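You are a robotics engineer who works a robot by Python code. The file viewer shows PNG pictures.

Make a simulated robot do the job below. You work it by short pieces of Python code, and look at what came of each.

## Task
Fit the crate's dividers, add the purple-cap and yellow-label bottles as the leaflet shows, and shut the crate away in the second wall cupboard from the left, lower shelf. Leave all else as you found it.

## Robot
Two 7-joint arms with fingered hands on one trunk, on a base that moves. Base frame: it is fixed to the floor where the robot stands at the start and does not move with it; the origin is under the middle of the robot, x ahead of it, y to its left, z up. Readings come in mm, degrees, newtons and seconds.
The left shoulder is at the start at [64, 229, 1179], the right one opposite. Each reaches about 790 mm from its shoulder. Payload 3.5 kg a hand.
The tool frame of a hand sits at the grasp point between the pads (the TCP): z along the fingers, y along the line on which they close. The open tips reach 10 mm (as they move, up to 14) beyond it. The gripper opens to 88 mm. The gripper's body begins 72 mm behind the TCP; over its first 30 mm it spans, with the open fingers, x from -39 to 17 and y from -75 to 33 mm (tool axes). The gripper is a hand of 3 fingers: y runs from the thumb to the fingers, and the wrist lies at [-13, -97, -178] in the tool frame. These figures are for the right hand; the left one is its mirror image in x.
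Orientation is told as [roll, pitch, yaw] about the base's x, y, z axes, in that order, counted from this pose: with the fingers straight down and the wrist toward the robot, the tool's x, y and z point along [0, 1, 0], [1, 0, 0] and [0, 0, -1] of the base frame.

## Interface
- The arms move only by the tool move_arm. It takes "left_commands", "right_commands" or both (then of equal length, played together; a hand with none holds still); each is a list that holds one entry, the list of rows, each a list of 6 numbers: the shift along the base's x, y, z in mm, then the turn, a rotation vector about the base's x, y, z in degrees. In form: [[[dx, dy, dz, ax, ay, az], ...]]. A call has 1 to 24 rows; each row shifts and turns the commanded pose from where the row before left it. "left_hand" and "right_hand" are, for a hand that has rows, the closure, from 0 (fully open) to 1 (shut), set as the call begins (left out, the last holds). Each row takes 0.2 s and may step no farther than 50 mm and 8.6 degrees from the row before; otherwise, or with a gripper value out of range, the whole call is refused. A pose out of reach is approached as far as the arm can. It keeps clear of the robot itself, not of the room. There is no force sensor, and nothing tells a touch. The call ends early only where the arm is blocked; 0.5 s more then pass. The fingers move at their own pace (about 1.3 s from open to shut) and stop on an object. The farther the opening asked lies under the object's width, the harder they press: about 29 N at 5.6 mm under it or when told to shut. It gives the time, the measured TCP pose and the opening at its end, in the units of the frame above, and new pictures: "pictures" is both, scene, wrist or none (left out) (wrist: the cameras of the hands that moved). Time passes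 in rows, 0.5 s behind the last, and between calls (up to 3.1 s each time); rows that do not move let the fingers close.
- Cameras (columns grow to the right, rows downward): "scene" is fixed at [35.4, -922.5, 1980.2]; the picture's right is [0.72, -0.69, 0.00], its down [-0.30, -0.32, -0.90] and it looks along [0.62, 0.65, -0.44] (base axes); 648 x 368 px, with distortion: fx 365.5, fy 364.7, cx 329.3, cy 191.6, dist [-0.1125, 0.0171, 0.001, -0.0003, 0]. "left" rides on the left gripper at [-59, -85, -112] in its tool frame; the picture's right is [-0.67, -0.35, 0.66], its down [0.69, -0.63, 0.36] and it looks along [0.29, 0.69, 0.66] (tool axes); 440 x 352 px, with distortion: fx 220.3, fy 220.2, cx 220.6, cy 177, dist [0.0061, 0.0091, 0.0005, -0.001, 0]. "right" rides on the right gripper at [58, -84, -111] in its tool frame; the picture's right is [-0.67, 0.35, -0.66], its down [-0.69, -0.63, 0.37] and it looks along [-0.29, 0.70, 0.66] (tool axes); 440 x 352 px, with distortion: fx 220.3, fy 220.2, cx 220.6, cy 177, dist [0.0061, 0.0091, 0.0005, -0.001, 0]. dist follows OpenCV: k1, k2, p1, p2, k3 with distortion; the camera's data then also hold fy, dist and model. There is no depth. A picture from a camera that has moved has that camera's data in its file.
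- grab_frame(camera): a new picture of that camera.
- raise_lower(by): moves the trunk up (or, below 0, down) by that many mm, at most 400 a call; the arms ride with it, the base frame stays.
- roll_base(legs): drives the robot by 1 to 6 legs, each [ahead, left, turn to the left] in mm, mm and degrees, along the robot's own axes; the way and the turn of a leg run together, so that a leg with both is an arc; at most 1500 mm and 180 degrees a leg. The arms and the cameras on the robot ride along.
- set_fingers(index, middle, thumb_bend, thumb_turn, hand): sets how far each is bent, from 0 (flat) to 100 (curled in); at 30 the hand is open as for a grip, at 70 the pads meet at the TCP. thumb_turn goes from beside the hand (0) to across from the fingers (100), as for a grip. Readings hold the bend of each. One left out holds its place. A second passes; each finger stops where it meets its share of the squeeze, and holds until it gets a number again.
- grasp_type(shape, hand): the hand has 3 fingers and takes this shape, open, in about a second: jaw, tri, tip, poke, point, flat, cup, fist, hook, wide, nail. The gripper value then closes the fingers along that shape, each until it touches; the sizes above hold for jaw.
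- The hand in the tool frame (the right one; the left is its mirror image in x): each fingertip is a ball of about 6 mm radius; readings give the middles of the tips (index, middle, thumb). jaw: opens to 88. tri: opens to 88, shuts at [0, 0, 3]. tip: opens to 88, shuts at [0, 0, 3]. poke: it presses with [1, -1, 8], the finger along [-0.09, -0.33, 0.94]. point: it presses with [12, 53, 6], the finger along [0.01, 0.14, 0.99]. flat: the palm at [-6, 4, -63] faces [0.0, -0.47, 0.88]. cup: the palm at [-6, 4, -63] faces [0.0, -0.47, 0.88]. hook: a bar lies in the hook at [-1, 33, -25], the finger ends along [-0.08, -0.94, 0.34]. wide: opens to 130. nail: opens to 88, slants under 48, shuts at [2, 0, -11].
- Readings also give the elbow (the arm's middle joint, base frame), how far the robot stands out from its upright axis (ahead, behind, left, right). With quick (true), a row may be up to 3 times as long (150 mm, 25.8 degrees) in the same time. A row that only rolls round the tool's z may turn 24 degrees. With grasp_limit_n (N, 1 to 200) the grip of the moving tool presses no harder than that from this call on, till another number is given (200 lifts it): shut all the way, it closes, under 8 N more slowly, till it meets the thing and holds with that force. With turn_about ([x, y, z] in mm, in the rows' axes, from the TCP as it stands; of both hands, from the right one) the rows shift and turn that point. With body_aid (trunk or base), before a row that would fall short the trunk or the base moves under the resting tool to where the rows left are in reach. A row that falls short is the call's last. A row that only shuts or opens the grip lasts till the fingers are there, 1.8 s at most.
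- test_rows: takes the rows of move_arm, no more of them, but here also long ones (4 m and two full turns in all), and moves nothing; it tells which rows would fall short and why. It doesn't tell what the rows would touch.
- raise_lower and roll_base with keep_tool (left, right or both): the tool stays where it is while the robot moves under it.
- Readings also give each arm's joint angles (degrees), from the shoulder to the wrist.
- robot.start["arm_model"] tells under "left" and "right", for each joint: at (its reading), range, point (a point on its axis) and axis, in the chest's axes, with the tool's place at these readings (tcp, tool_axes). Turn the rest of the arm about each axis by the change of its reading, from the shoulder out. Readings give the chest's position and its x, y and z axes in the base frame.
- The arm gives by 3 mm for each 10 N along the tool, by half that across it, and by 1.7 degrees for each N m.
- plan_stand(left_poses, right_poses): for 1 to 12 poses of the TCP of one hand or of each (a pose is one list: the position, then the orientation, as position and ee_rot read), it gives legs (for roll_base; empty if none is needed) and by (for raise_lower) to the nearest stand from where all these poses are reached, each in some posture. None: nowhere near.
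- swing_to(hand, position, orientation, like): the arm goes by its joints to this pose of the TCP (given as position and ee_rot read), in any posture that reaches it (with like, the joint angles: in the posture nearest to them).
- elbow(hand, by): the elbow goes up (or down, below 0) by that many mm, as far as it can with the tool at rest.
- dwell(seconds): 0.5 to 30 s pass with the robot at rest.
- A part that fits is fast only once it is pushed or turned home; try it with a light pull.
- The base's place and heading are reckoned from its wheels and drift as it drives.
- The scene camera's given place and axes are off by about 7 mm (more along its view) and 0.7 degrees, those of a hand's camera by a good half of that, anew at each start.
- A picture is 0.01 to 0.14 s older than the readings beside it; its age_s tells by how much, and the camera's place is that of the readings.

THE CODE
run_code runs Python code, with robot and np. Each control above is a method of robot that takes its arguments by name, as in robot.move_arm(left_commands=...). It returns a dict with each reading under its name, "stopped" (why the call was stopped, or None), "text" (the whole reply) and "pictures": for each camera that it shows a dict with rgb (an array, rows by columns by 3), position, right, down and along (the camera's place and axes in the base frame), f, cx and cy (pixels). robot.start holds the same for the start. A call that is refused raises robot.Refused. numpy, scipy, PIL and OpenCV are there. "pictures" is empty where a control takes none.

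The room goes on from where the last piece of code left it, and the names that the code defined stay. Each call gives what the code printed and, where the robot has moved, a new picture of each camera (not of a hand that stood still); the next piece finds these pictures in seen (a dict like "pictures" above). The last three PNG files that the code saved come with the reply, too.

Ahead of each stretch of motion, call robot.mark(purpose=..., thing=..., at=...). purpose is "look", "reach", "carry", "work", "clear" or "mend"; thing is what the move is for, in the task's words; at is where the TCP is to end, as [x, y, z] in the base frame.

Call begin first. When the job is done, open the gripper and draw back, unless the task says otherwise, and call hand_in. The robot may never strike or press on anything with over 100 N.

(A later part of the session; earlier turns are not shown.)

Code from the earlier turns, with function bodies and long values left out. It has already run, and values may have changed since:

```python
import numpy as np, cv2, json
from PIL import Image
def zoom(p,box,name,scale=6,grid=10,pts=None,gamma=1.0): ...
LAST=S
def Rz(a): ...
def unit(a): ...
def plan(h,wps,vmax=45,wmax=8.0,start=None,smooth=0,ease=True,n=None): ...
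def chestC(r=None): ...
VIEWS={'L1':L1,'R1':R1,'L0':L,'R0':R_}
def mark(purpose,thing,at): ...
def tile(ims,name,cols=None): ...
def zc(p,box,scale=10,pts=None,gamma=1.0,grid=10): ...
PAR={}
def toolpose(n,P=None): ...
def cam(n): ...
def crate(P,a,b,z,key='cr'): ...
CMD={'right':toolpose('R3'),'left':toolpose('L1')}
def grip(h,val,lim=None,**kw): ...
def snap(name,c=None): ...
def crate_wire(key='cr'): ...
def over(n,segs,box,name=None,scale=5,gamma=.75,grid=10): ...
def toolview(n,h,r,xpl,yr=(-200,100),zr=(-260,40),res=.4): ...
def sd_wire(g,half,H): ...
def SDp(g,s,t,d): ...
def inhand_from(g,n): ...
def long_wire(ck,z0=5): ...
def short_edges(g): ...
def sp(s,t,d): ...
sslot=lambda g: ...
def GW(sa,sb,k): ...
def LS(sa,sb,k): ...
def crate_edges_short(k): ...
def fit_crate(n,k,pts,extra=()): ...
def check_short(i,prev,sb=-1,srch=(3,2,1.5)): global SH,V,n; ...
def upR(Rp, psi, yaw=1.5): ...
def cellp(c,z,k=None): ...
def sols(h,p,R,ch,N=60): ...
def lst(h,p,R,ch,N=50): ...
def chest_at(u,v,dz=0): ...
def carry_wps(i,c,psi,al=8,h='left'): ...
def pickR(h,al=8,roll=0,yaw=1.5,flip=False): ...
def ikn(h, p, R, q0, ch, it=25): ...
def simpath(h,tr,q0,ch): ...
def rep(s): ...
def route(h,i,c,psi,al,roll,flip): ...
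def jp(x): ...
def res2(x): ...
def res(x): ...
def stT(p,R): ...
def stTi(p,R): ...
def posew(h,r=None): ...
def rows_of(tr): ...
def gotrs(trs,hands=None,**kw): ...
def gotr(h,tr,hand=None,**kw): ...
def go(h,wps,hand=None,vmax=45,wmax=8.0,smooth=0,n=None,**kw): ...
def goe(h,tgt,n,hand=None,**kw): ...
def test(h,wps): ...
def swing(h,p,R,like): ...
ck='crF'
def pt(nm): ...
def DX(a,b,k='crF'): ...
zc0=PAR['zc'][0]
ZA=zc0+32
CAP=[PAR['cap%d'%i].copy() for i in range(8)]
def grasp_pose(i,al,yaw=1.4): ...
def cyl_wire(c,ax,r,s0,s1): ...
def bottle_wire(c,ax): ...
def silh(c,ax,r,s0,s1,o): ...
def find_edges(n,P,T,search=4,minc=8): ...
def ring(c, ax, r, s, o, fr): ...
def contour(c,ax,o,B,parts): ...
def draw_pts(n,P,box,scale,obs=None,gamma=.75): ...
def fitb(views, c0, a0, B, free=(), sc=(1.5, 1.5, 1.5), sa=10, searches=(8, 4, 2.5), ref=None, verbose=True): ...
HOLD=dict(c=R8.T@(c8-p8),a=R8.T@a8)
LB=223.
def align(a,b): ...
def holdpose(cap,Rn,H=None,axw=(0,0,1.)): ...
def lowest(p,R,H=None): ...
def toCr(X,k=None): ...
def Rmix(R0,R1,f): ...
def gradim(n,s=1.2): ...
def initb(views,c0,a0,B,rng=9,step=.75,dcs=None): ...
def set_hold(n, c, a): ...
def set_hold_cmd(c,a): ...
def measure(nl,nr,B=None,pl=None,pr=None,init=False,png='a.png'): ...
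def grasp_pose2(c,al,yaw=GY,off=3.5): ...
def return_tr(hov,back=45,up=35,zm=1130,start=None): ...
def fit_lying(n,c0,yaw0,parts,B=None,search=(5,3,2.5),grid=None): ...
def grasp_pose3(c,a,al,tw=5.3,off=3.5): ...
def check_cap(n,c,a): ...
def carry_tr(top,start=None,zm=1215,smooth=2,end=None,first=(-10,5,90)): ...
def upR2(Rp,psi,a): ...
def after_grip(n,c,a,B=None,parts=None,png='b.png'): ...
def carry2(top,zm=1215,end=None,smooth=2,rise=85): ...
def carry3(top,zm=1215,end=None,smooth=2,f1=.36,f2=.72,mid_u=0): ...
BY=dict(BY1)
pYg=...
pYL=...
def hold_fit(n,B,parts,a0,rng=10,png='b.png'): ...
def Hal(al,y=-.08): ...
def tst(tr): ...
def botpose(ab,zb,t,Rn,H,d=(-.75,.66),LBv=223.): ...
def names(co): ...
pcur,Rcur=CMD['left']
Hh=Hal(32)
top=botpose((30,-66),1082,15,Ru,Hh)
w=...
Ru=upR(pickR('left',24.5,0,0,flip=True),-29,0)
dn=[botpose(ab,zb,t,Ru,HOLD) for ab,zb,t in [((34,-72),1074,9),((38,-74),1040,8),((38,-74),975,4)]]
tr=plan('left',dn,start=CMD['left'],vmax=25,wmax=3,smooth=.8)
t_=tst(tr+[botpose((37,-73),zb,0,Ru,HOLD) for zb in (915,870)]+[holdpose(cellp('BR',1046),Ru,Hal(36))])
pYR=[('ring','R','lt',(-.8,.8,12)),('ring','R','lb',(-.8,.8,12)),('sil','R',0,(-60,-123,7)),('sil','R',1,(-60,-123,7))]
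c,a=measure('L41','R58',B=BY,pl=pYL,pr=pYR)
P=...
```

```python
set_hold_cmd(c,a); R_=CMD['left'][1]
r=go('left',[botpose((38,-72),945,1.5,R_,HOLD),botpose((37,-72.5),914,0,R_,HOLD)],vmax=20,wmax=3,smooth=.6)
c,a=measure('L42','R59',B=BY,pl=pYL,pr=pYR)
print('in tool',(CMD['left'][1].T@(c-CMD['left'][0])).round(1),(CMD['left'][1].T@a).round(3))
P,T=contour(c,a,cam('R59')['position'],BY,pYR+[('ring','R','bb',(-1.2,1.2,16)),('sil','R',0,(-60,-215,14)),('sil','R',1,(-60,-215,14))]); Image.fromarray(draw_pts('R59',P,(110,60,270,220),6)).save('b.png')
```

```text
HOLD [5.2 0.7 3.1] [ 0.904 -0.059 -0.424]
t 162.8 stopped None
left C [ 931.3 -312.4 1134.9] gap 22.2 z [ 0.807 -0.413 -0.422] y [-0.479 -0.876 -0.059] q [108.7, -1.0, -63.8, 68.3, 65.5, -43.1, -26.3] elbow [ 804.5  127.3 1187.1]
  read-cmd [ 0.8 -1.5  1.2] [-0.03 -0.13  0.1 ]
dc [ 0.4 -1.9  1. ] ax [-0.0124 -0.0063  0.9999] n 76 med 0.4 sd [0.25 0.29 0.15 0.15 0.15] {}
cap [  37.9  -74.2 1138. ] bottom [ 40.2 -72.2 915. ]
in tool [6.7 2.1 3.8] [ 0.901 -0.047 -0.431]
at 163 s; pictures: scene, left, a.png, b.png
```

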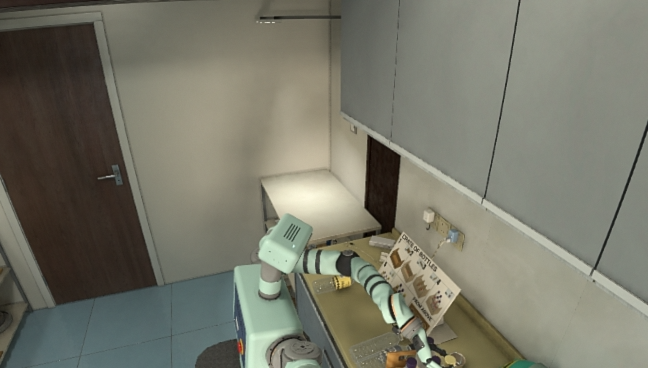

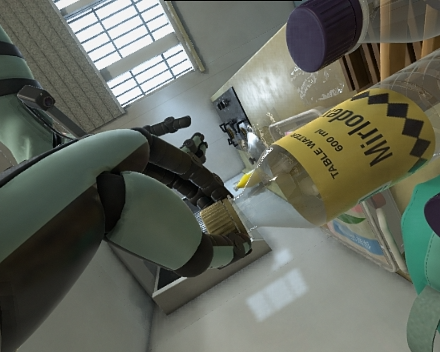

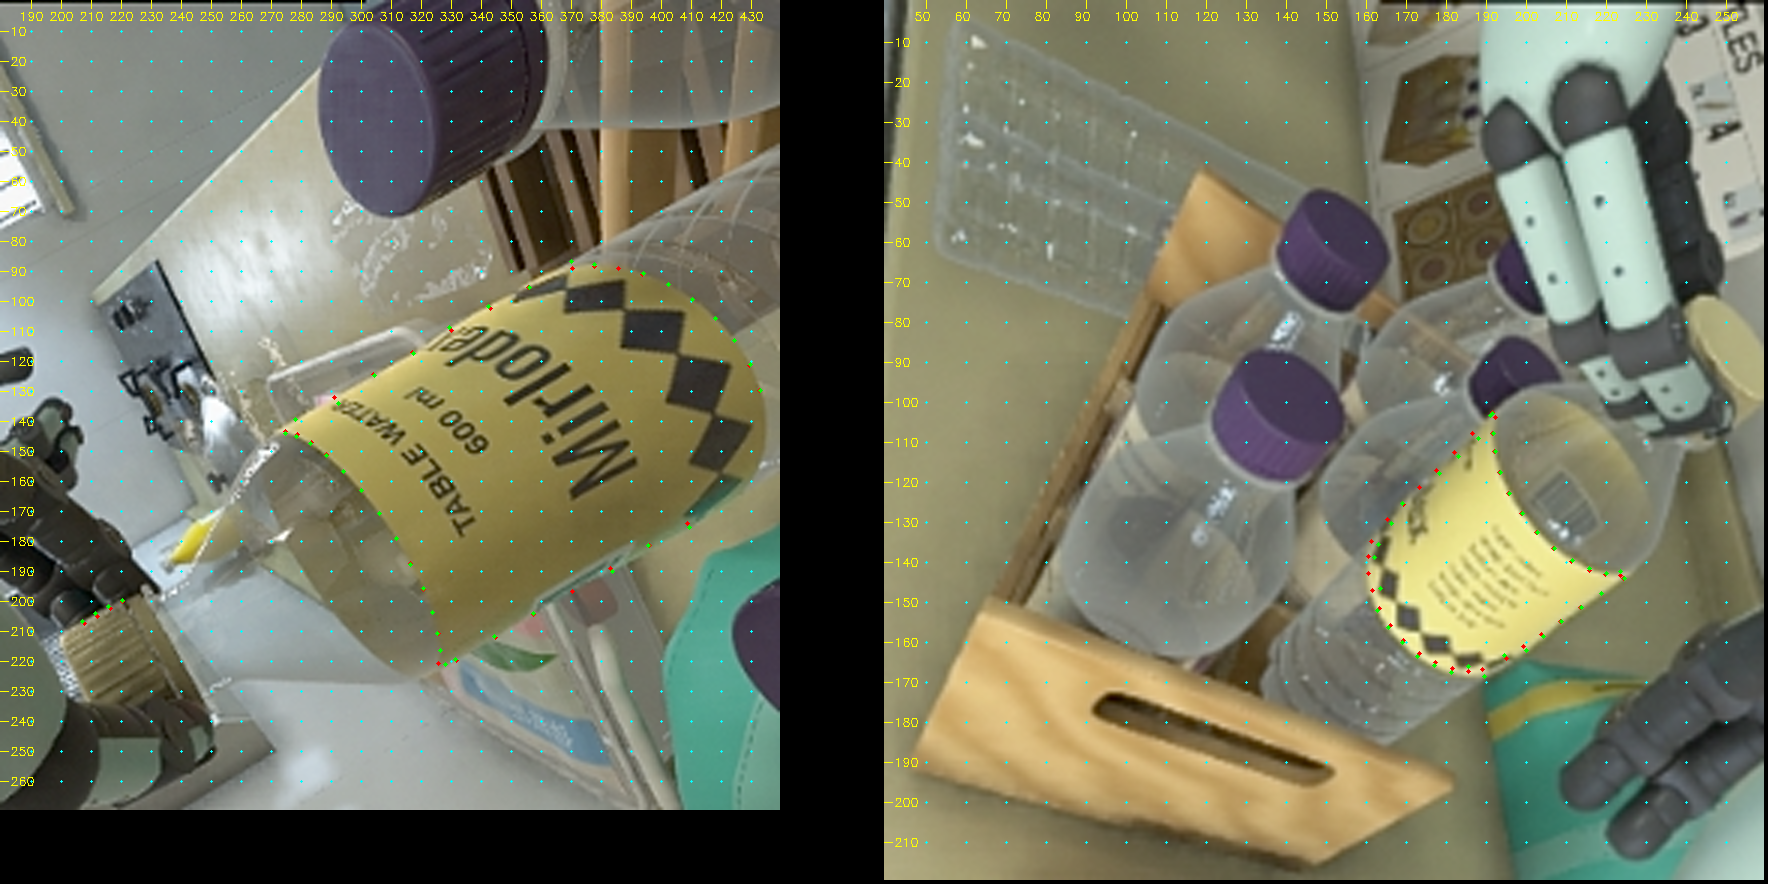

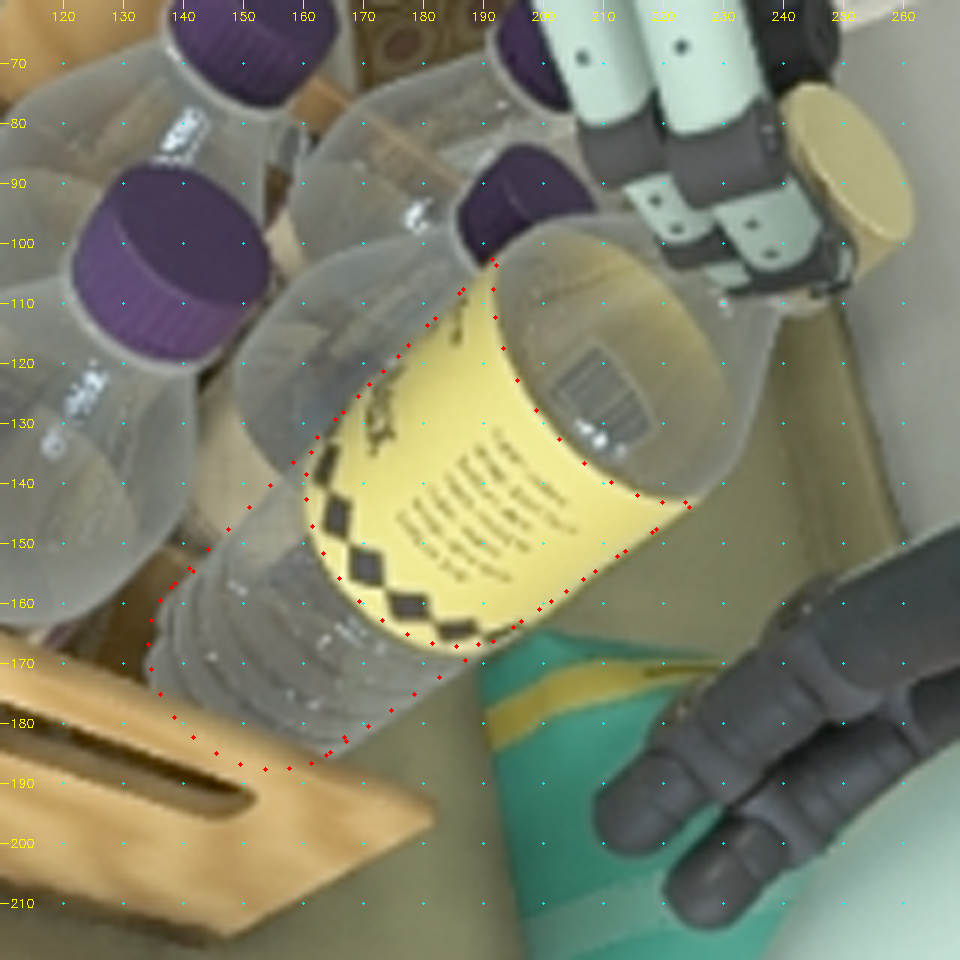

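```python
set_hold_cmd(c,a); R_=CMD['left'][1]
r=gotr('left',[CMD['left']]+[holdpose(cellp('BR',z),R_) for z in (1134,1126,1115,1102,1092)])
c,a=measure('L43','R60',B=BY,pl=pYL,pr=pYR)
print('in tool',(CMD['left'][1].T@(c-CMD['left'][0])).round(1),(CMD['left'][1].T@a).round(3))
zoom(VIEWS['L43'],(0,0,440,352),'b.png',2,0,gamma=.7)
```

```text
HOLD [6.7 2.1 3.8] [ 0.901 -0.047 -0.431]
t 164.3 stopped None
left C [ 930.  -310.7 1087.7] gap 22.2 z [ 0.804 -0.415 -0.427] y [-0.48  -0.876 -0.052] q [105.3, -0.9, -69.3, 70.1, 58.2, -38.6, -20.9] elbow [ 811.1  134.9 1170.7]
  read-cmd [ 0.1 -1.2 -0.1] [ 0.13 -0.39  0.12]
dc [-1.5  2.   0.1] ax [-0.0233  0.031   0.9992] n 64 med 0.29 sd [0.25 0.35 0.18 0.21 0.26] {}
cap [  35.1  -71.5 1092.1] bottom [ 41.9 -76.8 869.3]
in tool [5.8 1.1 1.7] [ 0.884 -0.063 -0.463]
at 164 s; pictures: scene, left, a.png, b.png
```

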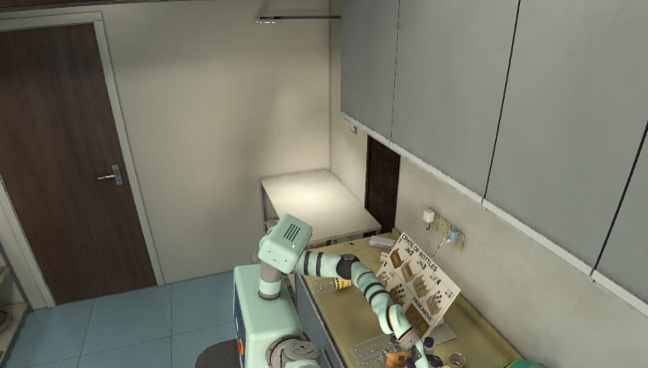

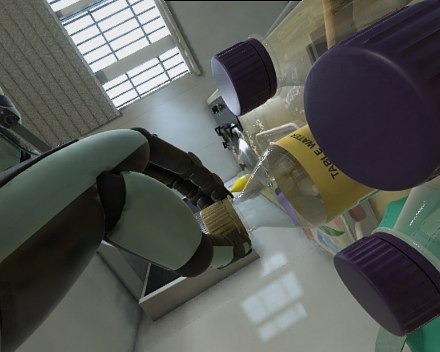

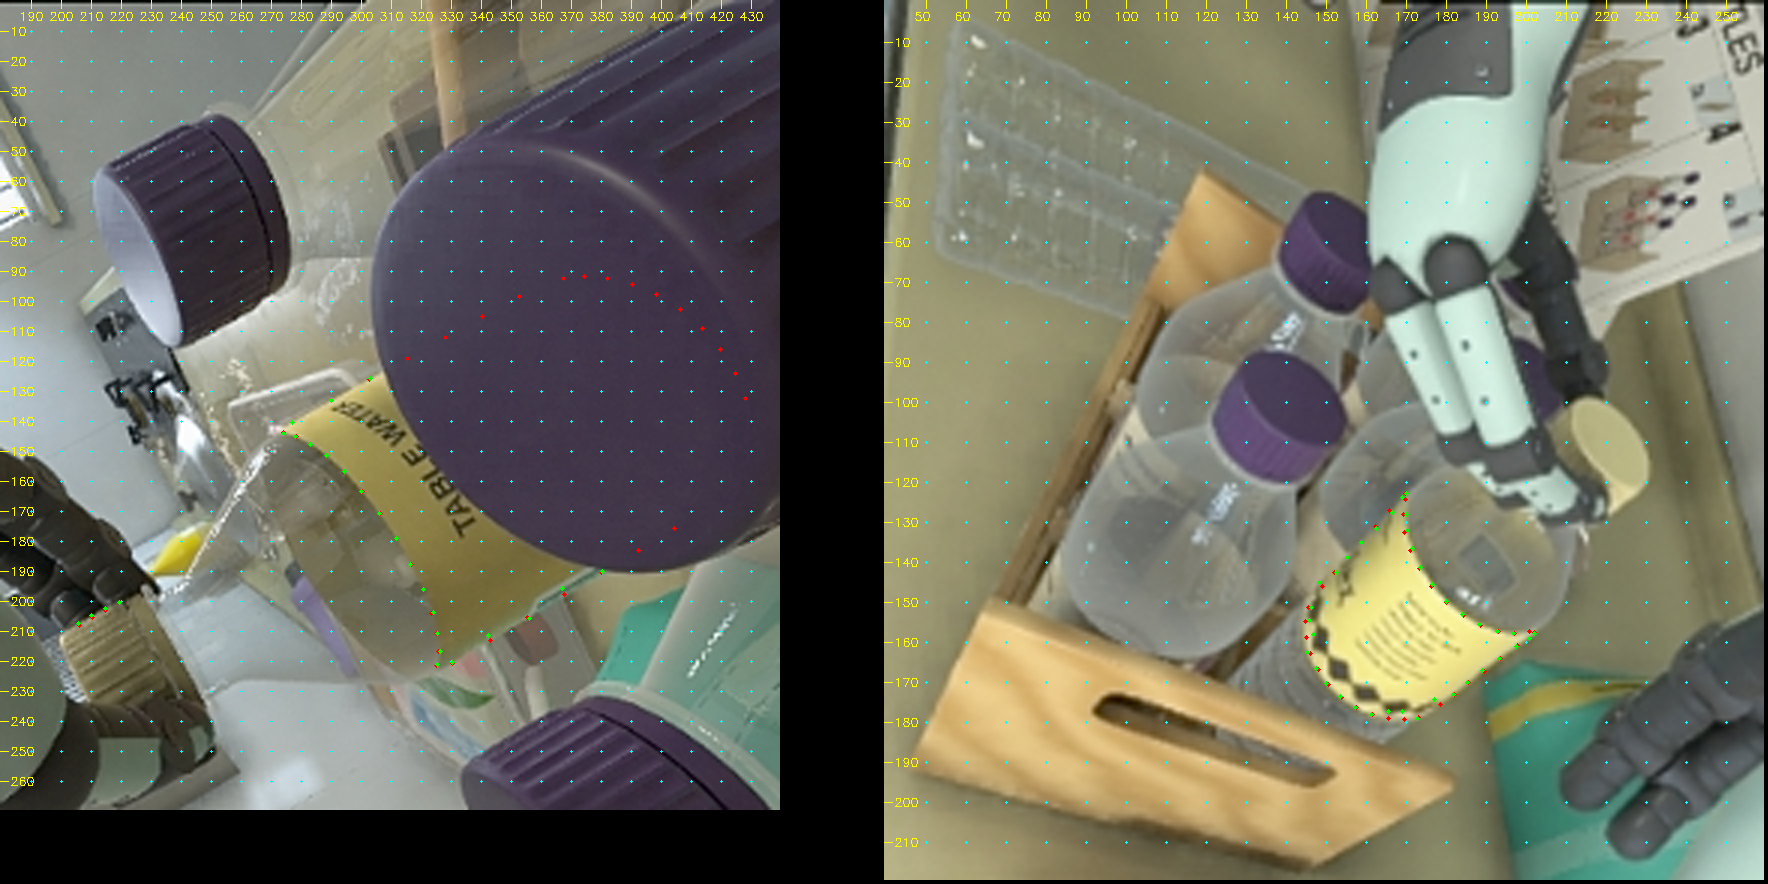

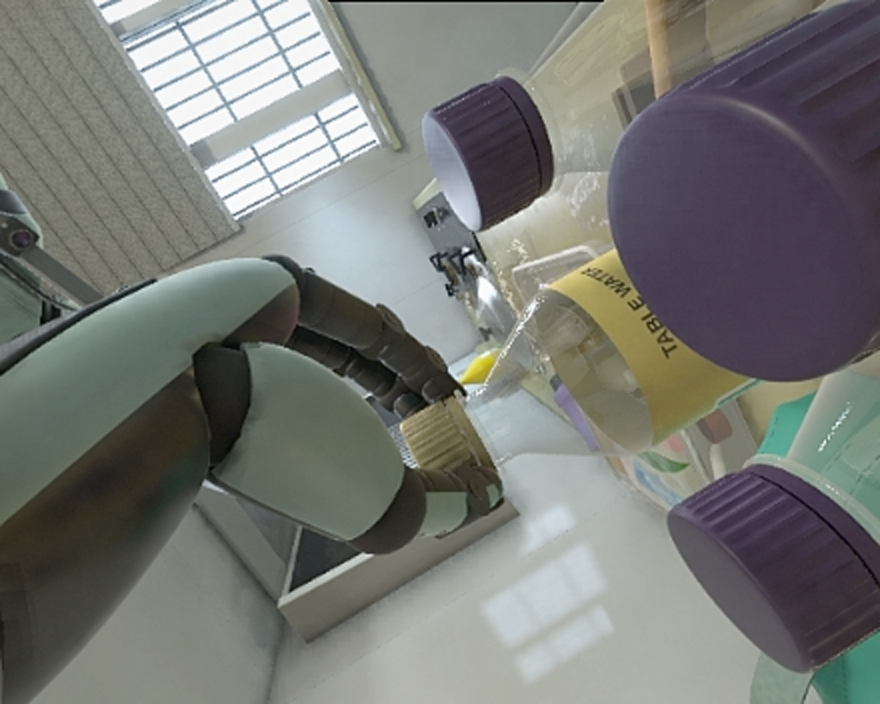

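```python
def hand_pts():
    o=[]
    for y in np.arange(-57,46,6):
        for z in np.arange(-72,0,6): o.append((-15,y,z,0))
    for y in np.arange(-75,34,6):
        for z in np.arange(-110,-66,6): o.append((-20,y,z,0))
    for t in np.linspace(0,2*np.pi,24): o.append((37*np.cos(t),-55+37*np.sin(t),-120,0))
    for s in np.linspace(0,1,8): o.append((-30-29*s,-70-15*s,-120+9*s,7))
    o.append((-59,-85,-111,16)); o.append((-63,-93,-119,16))
    return np.array(o,float)
HP=hand_pts()
def cap_clear(p,R,cells=('FR','FM','BM','BL'),top=1057):
    X=p+HP[:,:3]@R.T; out={}
    for k in cells:
        cc=cellp(k,top); dr=np.maximum(np.linalg.norm(X[:,:2]-cc[:2],axis=1)-17,0); dz=np.maximum(X[:,2]-top,0); d=np.hypot(dr,dz)-HP[:,3]; d=np.where((dr==0)&(dz==0),X[:,2]-top-HP[:,3],d); i=d.argmin(); out[k]=(round(d[i],1),HP[i,:3].round(0).tolist())
    return out
print(cap_clear(*CMD['left']))
for al in (25,32,36,38,40):
    H_=dict(c=np.array([6,1.5,2.5]),a=Hal(al,-.055)['a']); f=holdpose(cellp('BR',1049),R_,H_); print(al,cap_clear(*f), tst([CMD['left'],f])[:60])
```

```text
{'FR': (np.float64(32.8), [-15.0, 21.0, -30.0]), 'FM': (np.float64(31.8), [-59.0, -85.0, -111.0]), 'BM': (np.float64(22.2), [-15.0, -51.0, -6.0]), 'BL': (np.float64(70.4), [-15.0, -57.0, -6.0])}
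25 {'FR': (np.float64(-4.6), [-15.0, 27.0, -54.0]), 'FM': (np.float64(0.8), [-20.0, -45.0, -68.0]), 'BM': (np.float64(-20.2), [-15.0, -57.0, -6.0]), 'BL': (np.float64(59.6), [-20.0, -75.0, -68.0])} every row is in reach
32 {'FR': (np.float64(0.8), [-15.0, 21.0, -48.0]), 'FM': (np.float64(9.9), [-20.0, -45.0, -68.0]), 'BM': (np.float64(-18.1), [-15.0, -57.0, -6.0]), 'BL': (np.float64(59.7), [-20.0, -75.0, -68.0])} every row is in reach
36 {'FR': (np.float64(3.9), [-15.0, 21.0, -48.0]), 'FM': (np.float64(15.1), [-20.0, -45.0, -68.0]), 'BM': (np.float64(-16.8), [-15.0, -57.0, -6.0]), 'BL': (np.float64(60.1), [-20.0, -75.0, -68.0])} every row is in reach
38 {'FR': (np.float64(5.8), [-15.0, 21.0, -48.0]), 'FM': (np.float64(17.6), [-20.0, -45.0, -68.0]), 'BM': (np.float64(-16.1), [-15.0, -57.0, -6.0]), 'BL': (np.float64(60.5), [-20.0, -75.0, -68.0])} every row is in reach
40 {'FR': (np.float64(7.7), [-15.0, 21.0, -48.0]), 'FM': (np.float64(20.2), [-20.0, -45.0, -68.0]), 'BM': (np.float64(-15.4), [-15.0, -57.0, -6.0]), 'BL': (np.float64(60.9), [-20.0, -75.0, -68.0])} every row is in reach
at 164 s; pictures: scene
```

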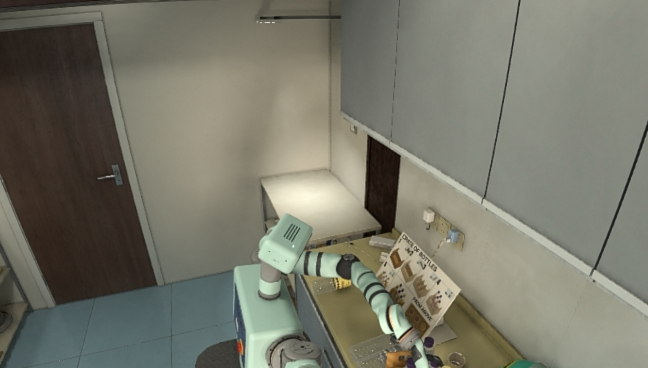

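```python
seq=[(1086,27),(1078,30),(1069,33),(1060,36),(1053,37.5),(1049,38)]
r=gotr('left',[CMD['left']]+[holdpose(cellp('BR',z),R_,dict(c=np.array([6,1.5,2.5]),a=Hal(al,-.055)['a'])) for z,al in seq])
snap('L44'); snap('R61')
pYR=[('ring','R','lt',(-.8,.8,12)),('sil','R',0,(-60,-110,6)),('ring','rc','ct',(-1.3,1.3,10))]
c,a,_,O=fitb({'R61':pYR},cellp('BR',1049),np.array([0,0,1.]),BY,sc=(2,2,2),sa=2,searches=(4,3,2.5)); print('cap',toCr(c).round(1),'bottom',toCr(c-LB*a).round(1))
P,T=contour(c,a,cam('R61')['position'],BY,pYR); i1=draw_pts('R61',P,(40,0,260,220),4,O['R61'])
tile([i1,zc(VIEWS['L44'],(0,0,440,352),2,None,.7,0)],'a.png')
over('R61',crate_wire(ck),(40,0,260,220),'b.png',4)
```

```text
t 165.9 stopped None
left C [ 930.5 -311.7 1045.7] gap 22.9 z [ 0.704 -0.36  -0.612] y [-0.492 -0.869 -0.054] q [112.7, -2.6, -80.0, 60.9, 86.7, -32.2, -32.3] elbow [ 799.2  118.3 1198. ]
  read-cmd [ 0.3 -1.4 -0.2] [-0.14 -0.15  0.03]
dc [-0.7 -0.1 -0.1] ax [-0.0127 -0.0181  0.9998] n 27 med 0.16 sd [0.94 0.95 1.28 0.58 0.65] {}
cap [  36.4  -73.2 1048.9] bottom [ 38.1 -68.6 825.9]
at 166 s; pictures: scene, left, a.png, b.png
```

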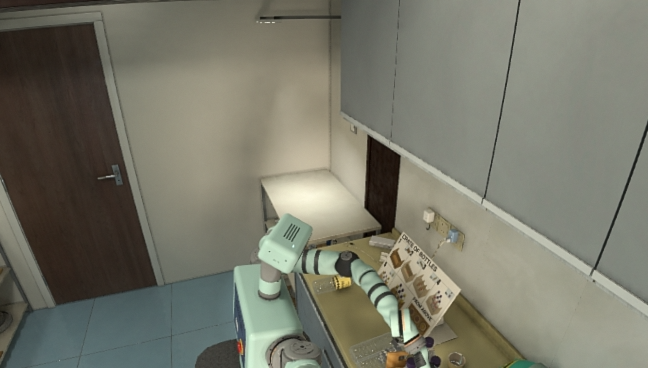

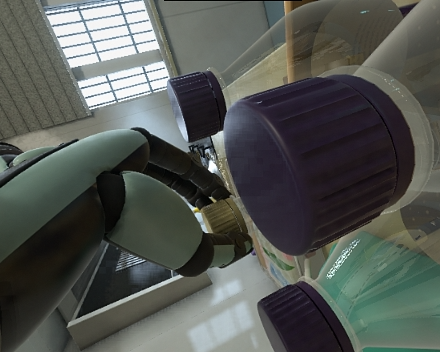

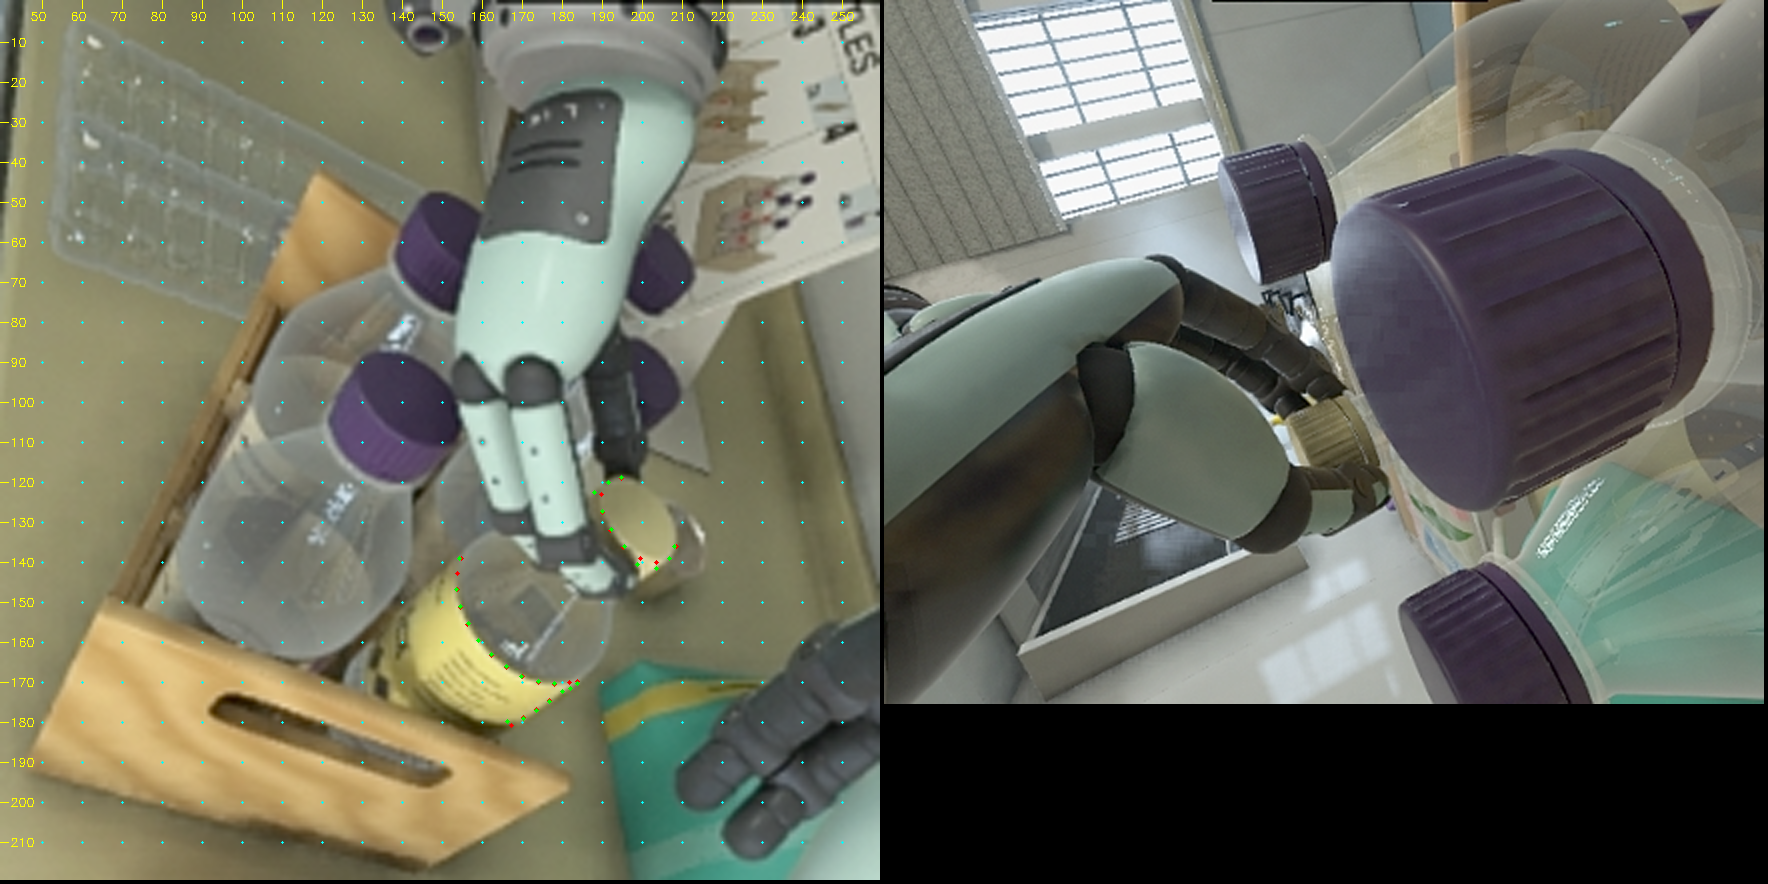

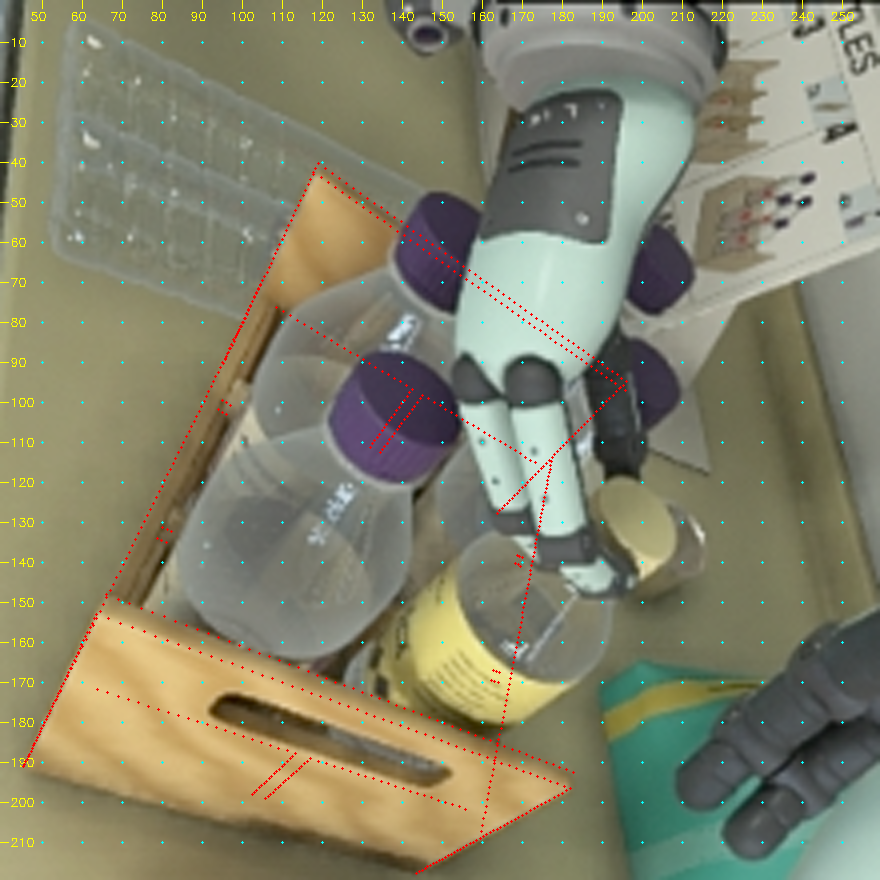

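```python
c0=np.r_[CAP[0][:2],ZA]+[-2,0,0]; a0=Rz(1.4)@[1,0,0]
g=grasp_pose3(c0,a0,9,tw=1); hov=(g[0]+[-3,0,45],g[1])
p,R=CMD['left']
w=[(p-25*R[:,2]+[0,0,40],R),(np.array([905,-130,1135.]),Rmix(R,hov[1],.25)),(np.array([940,150,1085.]),Rmix(R,hov[1],.62)),(hov[0]+[-12,-25,70],Rmix(R,hov[1],.94)),hov]
tr=plan('left',w,start=CMD['left'],smooth=1.5)
s=simpath('left',tr+[g],LAST['left_joint angles'],chestC()); print(len(tr),rep(s))
print([min(v[0] for v in cap_clear(p_,R_x,('FR','FM','BL')).values()) for p_,R_x in tr[:9]])
t_=tst(tr+[g]); print(t_)
assert t_.startswith('every')
mark('clear','yellow-label bottle',CMD['left'][0])
r=grip('left',0.5)
mark('reach','yellow-label bottle',g[0])
r=gotr('left',tr)
snap('L45'); snap('R62')
c0,a0,O=fit_lying('L45',c0,1.4,pYg,B=BY,grid=(5,9,4))
P,T=contour(c0,a0,cam('L45')['position'],BY,pYg); Image.fromarray(draw_pts('L45',P,(140,10,440,320),3,O['L45'])).save('b.png')
zoom(VIEWS['R62'],(20,0,260,240),'c.png',4,0,gamma=.8)
```

```text
22 err 0 marg 1(j5) q6min 32 step 9 trav 513 q0 [112, -3, -80, 60, 88, -32, -34] qe [62, 60, -55, 50, 154, -108, -56] elb [742, 481, 1084]
[np.float64(5.8), np.float64(13.3), np.float64(29.7), np.float64(42.4), np.float64(52.9), np.float64(62.7), np.float64(80.1), np.float64(105.6), np.float64(123.1)]
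every row is in reach
t 167.2 stopped None
left C [ 930.9 -311.7 1045.8] gap 42.8 z [ 0.702 -0.36  -0.615] y [-0.492 -0.869 -0.052] q [112.6, -2.5, -79.9, 60.9, 86.7, -32.3, -32.3] elbow [ 802.6  115.  1196.2]
[[-4.8, 28.0, 2.7], [9.7, 27.3, 2.6], [0.4, -28.7, 3.4]] [50.0, 51.0, 52.0, 100.0]
t 172.4 stopped None
left C [978.5 412.  899.9] gap 44.0 z [-0.156  0.005 -0.988] y [ 0.002 -1.    -0.005] q [66.6, 66.6, -60.0, 58.2, 159.1, -107.5, -51.8] elbow [ 731.9  500.4 1116.8]
  read-cmd [-0.9 -2.2 -0.7] [ 0.3   0.   -0.38]
dc [-0.  -0.5 -0.7] ax [0.9996 0.0266 0.0015] n 47 med 0.3 sd [0.18 0.38 0.68 0.31 0.23] {}
cap [986.7 418.6 853. ] yaw 1.5 pitch 0.1
at 172 s; pictures: scene, left, b.png, c.png
```

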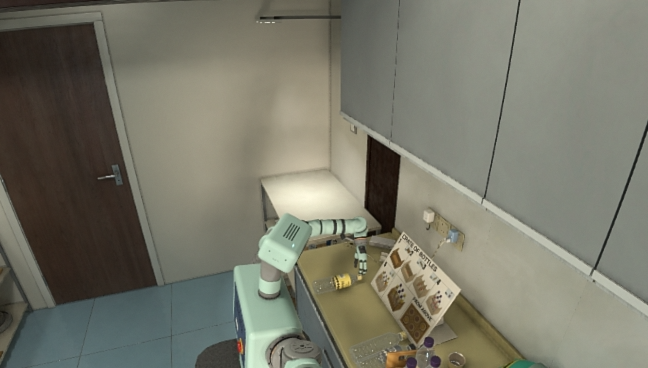

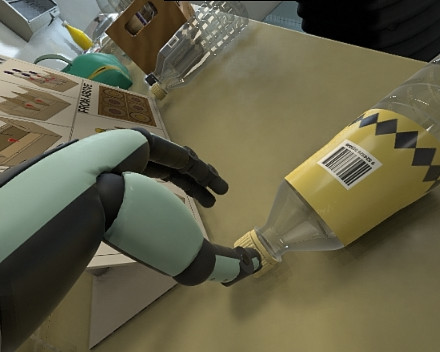

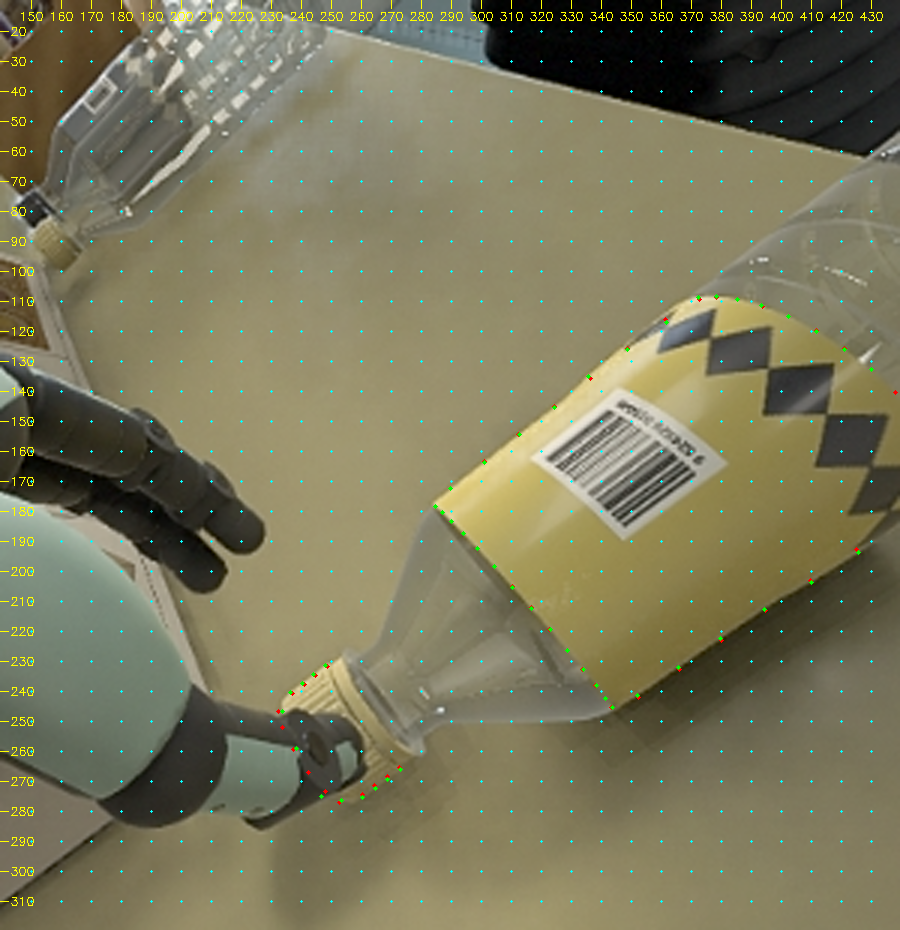

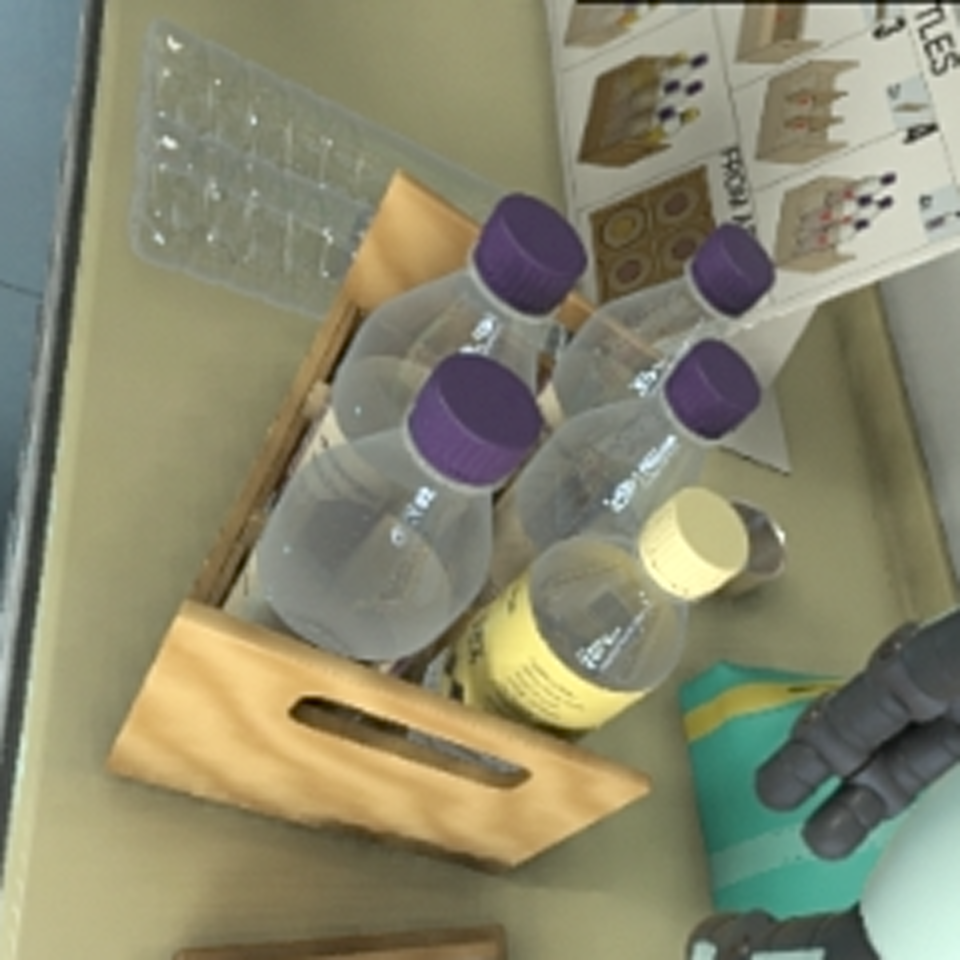

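```python
pq=[('ring','R','lt',(-.8,.8,12)),('sil','R',0,(-60,-110,6)),('ring','rc','ct',(-2,2,14))]
for n in ('R61','R62'):
    cq,aq,_,O=fitb({n:pq if n=='R62' else pYR},cellp('BR',1049),np.array([0,0,1.]),BY,sc=(1,1,4),sa=1,searches=(4,3,2.5)); print(toCr(cq).round(1))
g=grasp_pose3(c0,a0,9,tw=2); g=(g[0]-1.5*g[1][:,1]-.5*(toolpose('L45')[0]-CMD['left'][0])+[0,0,-2],g[1])
r=goe('left',g,4)
snap('L46')
c0,a0,_,O=fitb({'L46':pYg},c0,a0,BY,sc=(3,3,1),sa=2,searches=(4,3,2.5)); p,R=toolpose('L46'); ct=R.T@(c0-p); print('cap',c0.round(1),'in tool',ct.round(1),(R.T@a0).round(3))
P,T=contour(c0,a0,cam('L46')['position'],BY,pYg); Image.fromarray(draw_pts('L46',P,(160,0,440,300),3,O['L46'])).save('a.png')
assert 1.5<ct[0]<6 and abs(ct[1])<3 and abs(ct[2])<4
r=grip('left',1.0,lim=16)
snap('L47')
c,a=after_grip('L47',c0,a0,BY,pYL,'b.png')
```

```text
dc [-0.3  0.3 -0.6] ax [-0.0079 -0.0138  0.9999] n 27 med 0.19 sd [0.7  0.7  0.99 0.48 0.52] {}
[  36.6  -72.8 1048.4]
dc [ 0.  -0.5 -3.5] ax [1.620e-02 1.000e-04 9.999e-01] n 32 med 0.24 sd [0.64 0.63 0.81 0.57 0.51] {}
[  37.1  -73.5 1045.5]
t 173.6 stopped None
left C [984.1 418.2 853.3] gap 44.0 z [-0.16   0.003 -0.987] y [-0.005 -1.    -0.002] q [60.6, 58.6, -49.9, 49.0, 151.3, -111.7, -54.4] elbow [ 743.9  482.2 1076.1]
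  read-cmd [ 0.5 -2.1 -0.2] [0.1 0.2 0.1]
dc [ 0.2 -0.6 -0.9] ax [ 0.9998  0.0202 -0.004 ] n 47 med 0.49 sd [0.1  0.25 0.29 0.15 0.17] {}
cap [987. 418. 852.] in tool [ 3.4 -0.8  1.5] [ 0.987 -0.026 -0.157]
t 174.9 stopped None
left C [984.2 418.2 853.7] gap 25.5 z [-0.158  0.005 -0.987] y [-0.007 -1.    -0.003] q [60.6, 58.6, -49.9, 49.1, 151.2, -111.6, -54.4] elbow [ 740.8  480.3 1075.7]
[[-5.1, 16.3, 3.4], [9.6, 18.2, 3.7], [0.0, -19.7, 1.1]] [61.0, 59.0, 57.0, 100.0]
[(696, np.float64(2.25), np.float64(-0.75)), (666, np.float64(3.0), np.float64(-0.75)), (662, np.float64(1.5), np.float64(0.0)), (644, np.float64(1.5), np.float64(-0.75))]
dc [0.3 1.1 2. ] ax [0.996  0.0712 0.0531] n 38 med 0.47 sd [0.26 0.69 0.87 0.31 0.37] {}
[988.3 419.1 854. ] yaw 4.1 in tool [ 4.3 -2.  -0.4] [ 0.974 -0.078 -0.211]
at 175 s; pictures: scene, left, a.png, b.png
```

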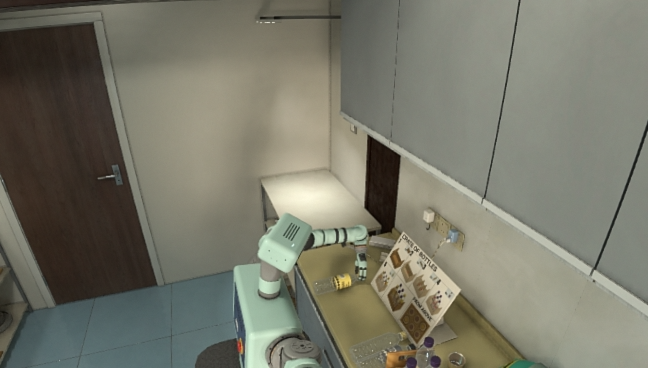

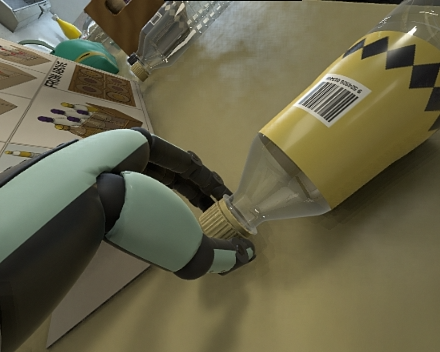

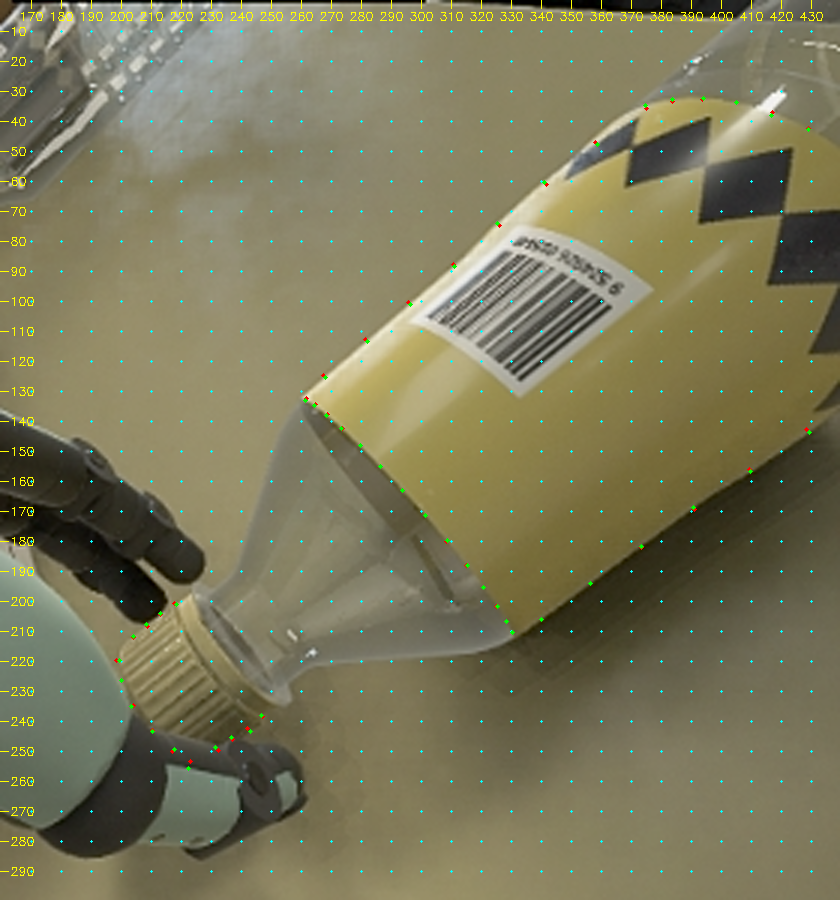

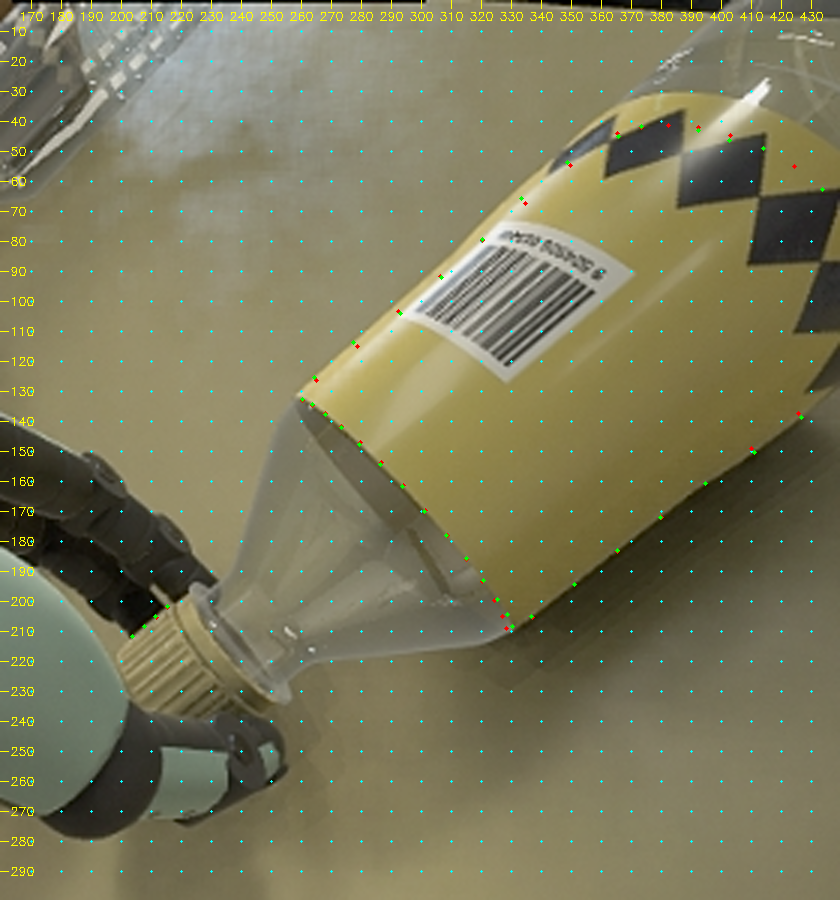

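```python
HOLD.update(c=np.array([4.3,-1,1.]),a=unit(np.array([.987,-.045,-.157])))
Hh=dict(c=np.array([4.5,-.5,1.5]),a=Hal(12,-.06)['a'])
pcur,Rcur=CMD['left']
Ru=upR(pickR('left',12,0,0,flip=True),-30,0)
top=holdpose(crate(PAR,-50,80,1198-zc0,ck),Ru,Hh)
w=[(pcur+[-3,-3,45],Rcur),(pcur+[-25,-60,170],Rmix(Rcur,top[1],.2)),(np.array([925,170,1170.]),Rmix(Rcur,top[1],.55)),(np.array([895,0,1212.]),Rmix(Rcur,top[1],.87)),top]
tr=plan('left',w,start=CMD['left'],smooth=2)
for H_ in (HOLD,Hal(22)): print(len(tr),[lowest(p,R,H_)[0].round(0).astype(int).tolist() for p,R in tr])
s=simpath('left',tr+plan('left',[holdpose(cellp('FL',1046),Ru,Hh)],start=tr[-1])[1:],LAST['left_joint angles'],chestC()); print(rep(s))
t_=tst(tr+[holdpose(cellp('FL',1046),Ru,Hh)]); print(t_); assert t_.startswith('every')
mark('carry','yellow-label bottle',cellp('FL',1046))
r=gotr('left',tr)
HOLD.update(Hh)
pYR=[('ring','R','lt',(-.8,.8,12)),('ring','R','lb',(-.8,.8,12)),('sil','R',0,(-60,-123,7)),('sil','R',1,(-60,-123,7))]
c,a=measure('L48','R63',B=BY,pl=pYL,pr=pYR,init=True)
print('in tool',(CMD['left'][1].T@(c-CMD['left'][0])).round(1),(CMD['left'][1].T@a).round(3))
```

```text
20 [[765, 412, 820], [764, 411, 830], [762, 407, 856], [759, 398, 882], [758, 385, 902], [759, 369, 920], [763, 345, 933], [769, 313, 942], [777, 281, 952], [786, 247, 963], [797, 213, 975], [810, 175, 982], [826, 132, 982], [844, 86, 983], [862, 40, 986], [878, -8, 988], [889, -56, 983], [898, -105, 978], [902, -144, 975], [902, -159, 974]]
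20 [[778, 403, 769], [778, 402, 780], [776, 398, 805], [777, 387, 833], [780, 373, 855], [785, 356, 875], [792, 329, 891], [801, 297, 903], [812, 263, 917], [824, 228, 933], [837, 193, 949], [852, 154, 960], [870, 110, 966], [888, 67, 973], [905, 26, 982], [907, -3, 987], [889, -47, 983], [888, -101, 978], [893, -139, 974], [894, -152, 973]]
err 0 marg 12(j5) q6min 54 step 10 trav 518 q0 [60, 58, -47, 48, 150, -113, -54] qe [63, 14, -55, 113, 37, -54, -37] elb [789, 276, 983]
every row is in reach
t 179.8 stopped None
left C [ 888.6 -145.6 1193.1] gap 23.1 z [ 0.855 -0.476 -0.206] y [-0.496 -0.866 -0.056] q [88.5, 23.0, -48.5, 117.0, 57.0, -63.7, -19.5] elbow [ 840.   279.5 1128.9]
  read-cmd [ 1.7 -2.1 -0.8] [-0.25  0.03  0.12]
[(881, np.float64(2.25), np.float64(-2.25)), (881, np.float64(3.75), np.float64(-3.75)), (876, np.float64(2.25), np.float64(-6.0)), (872, np.float64(2.25), np.float64(-4.5))]
dc [-0.   0.3 -0.8] ax [-0.0221  0.0293  0.9993] n 48 med 0.52 sd [0.24 0.53 0.18 0.19 0.33] {}
cap [ -50.1   80.3 1197.2] bottom [-43.7  75.2 974.4]
in tool [ 3.7 -0.7  1.5] [ 0.968 -0.074 -0.24 ]
at 180 s; pictures: scene, left, a.png
```

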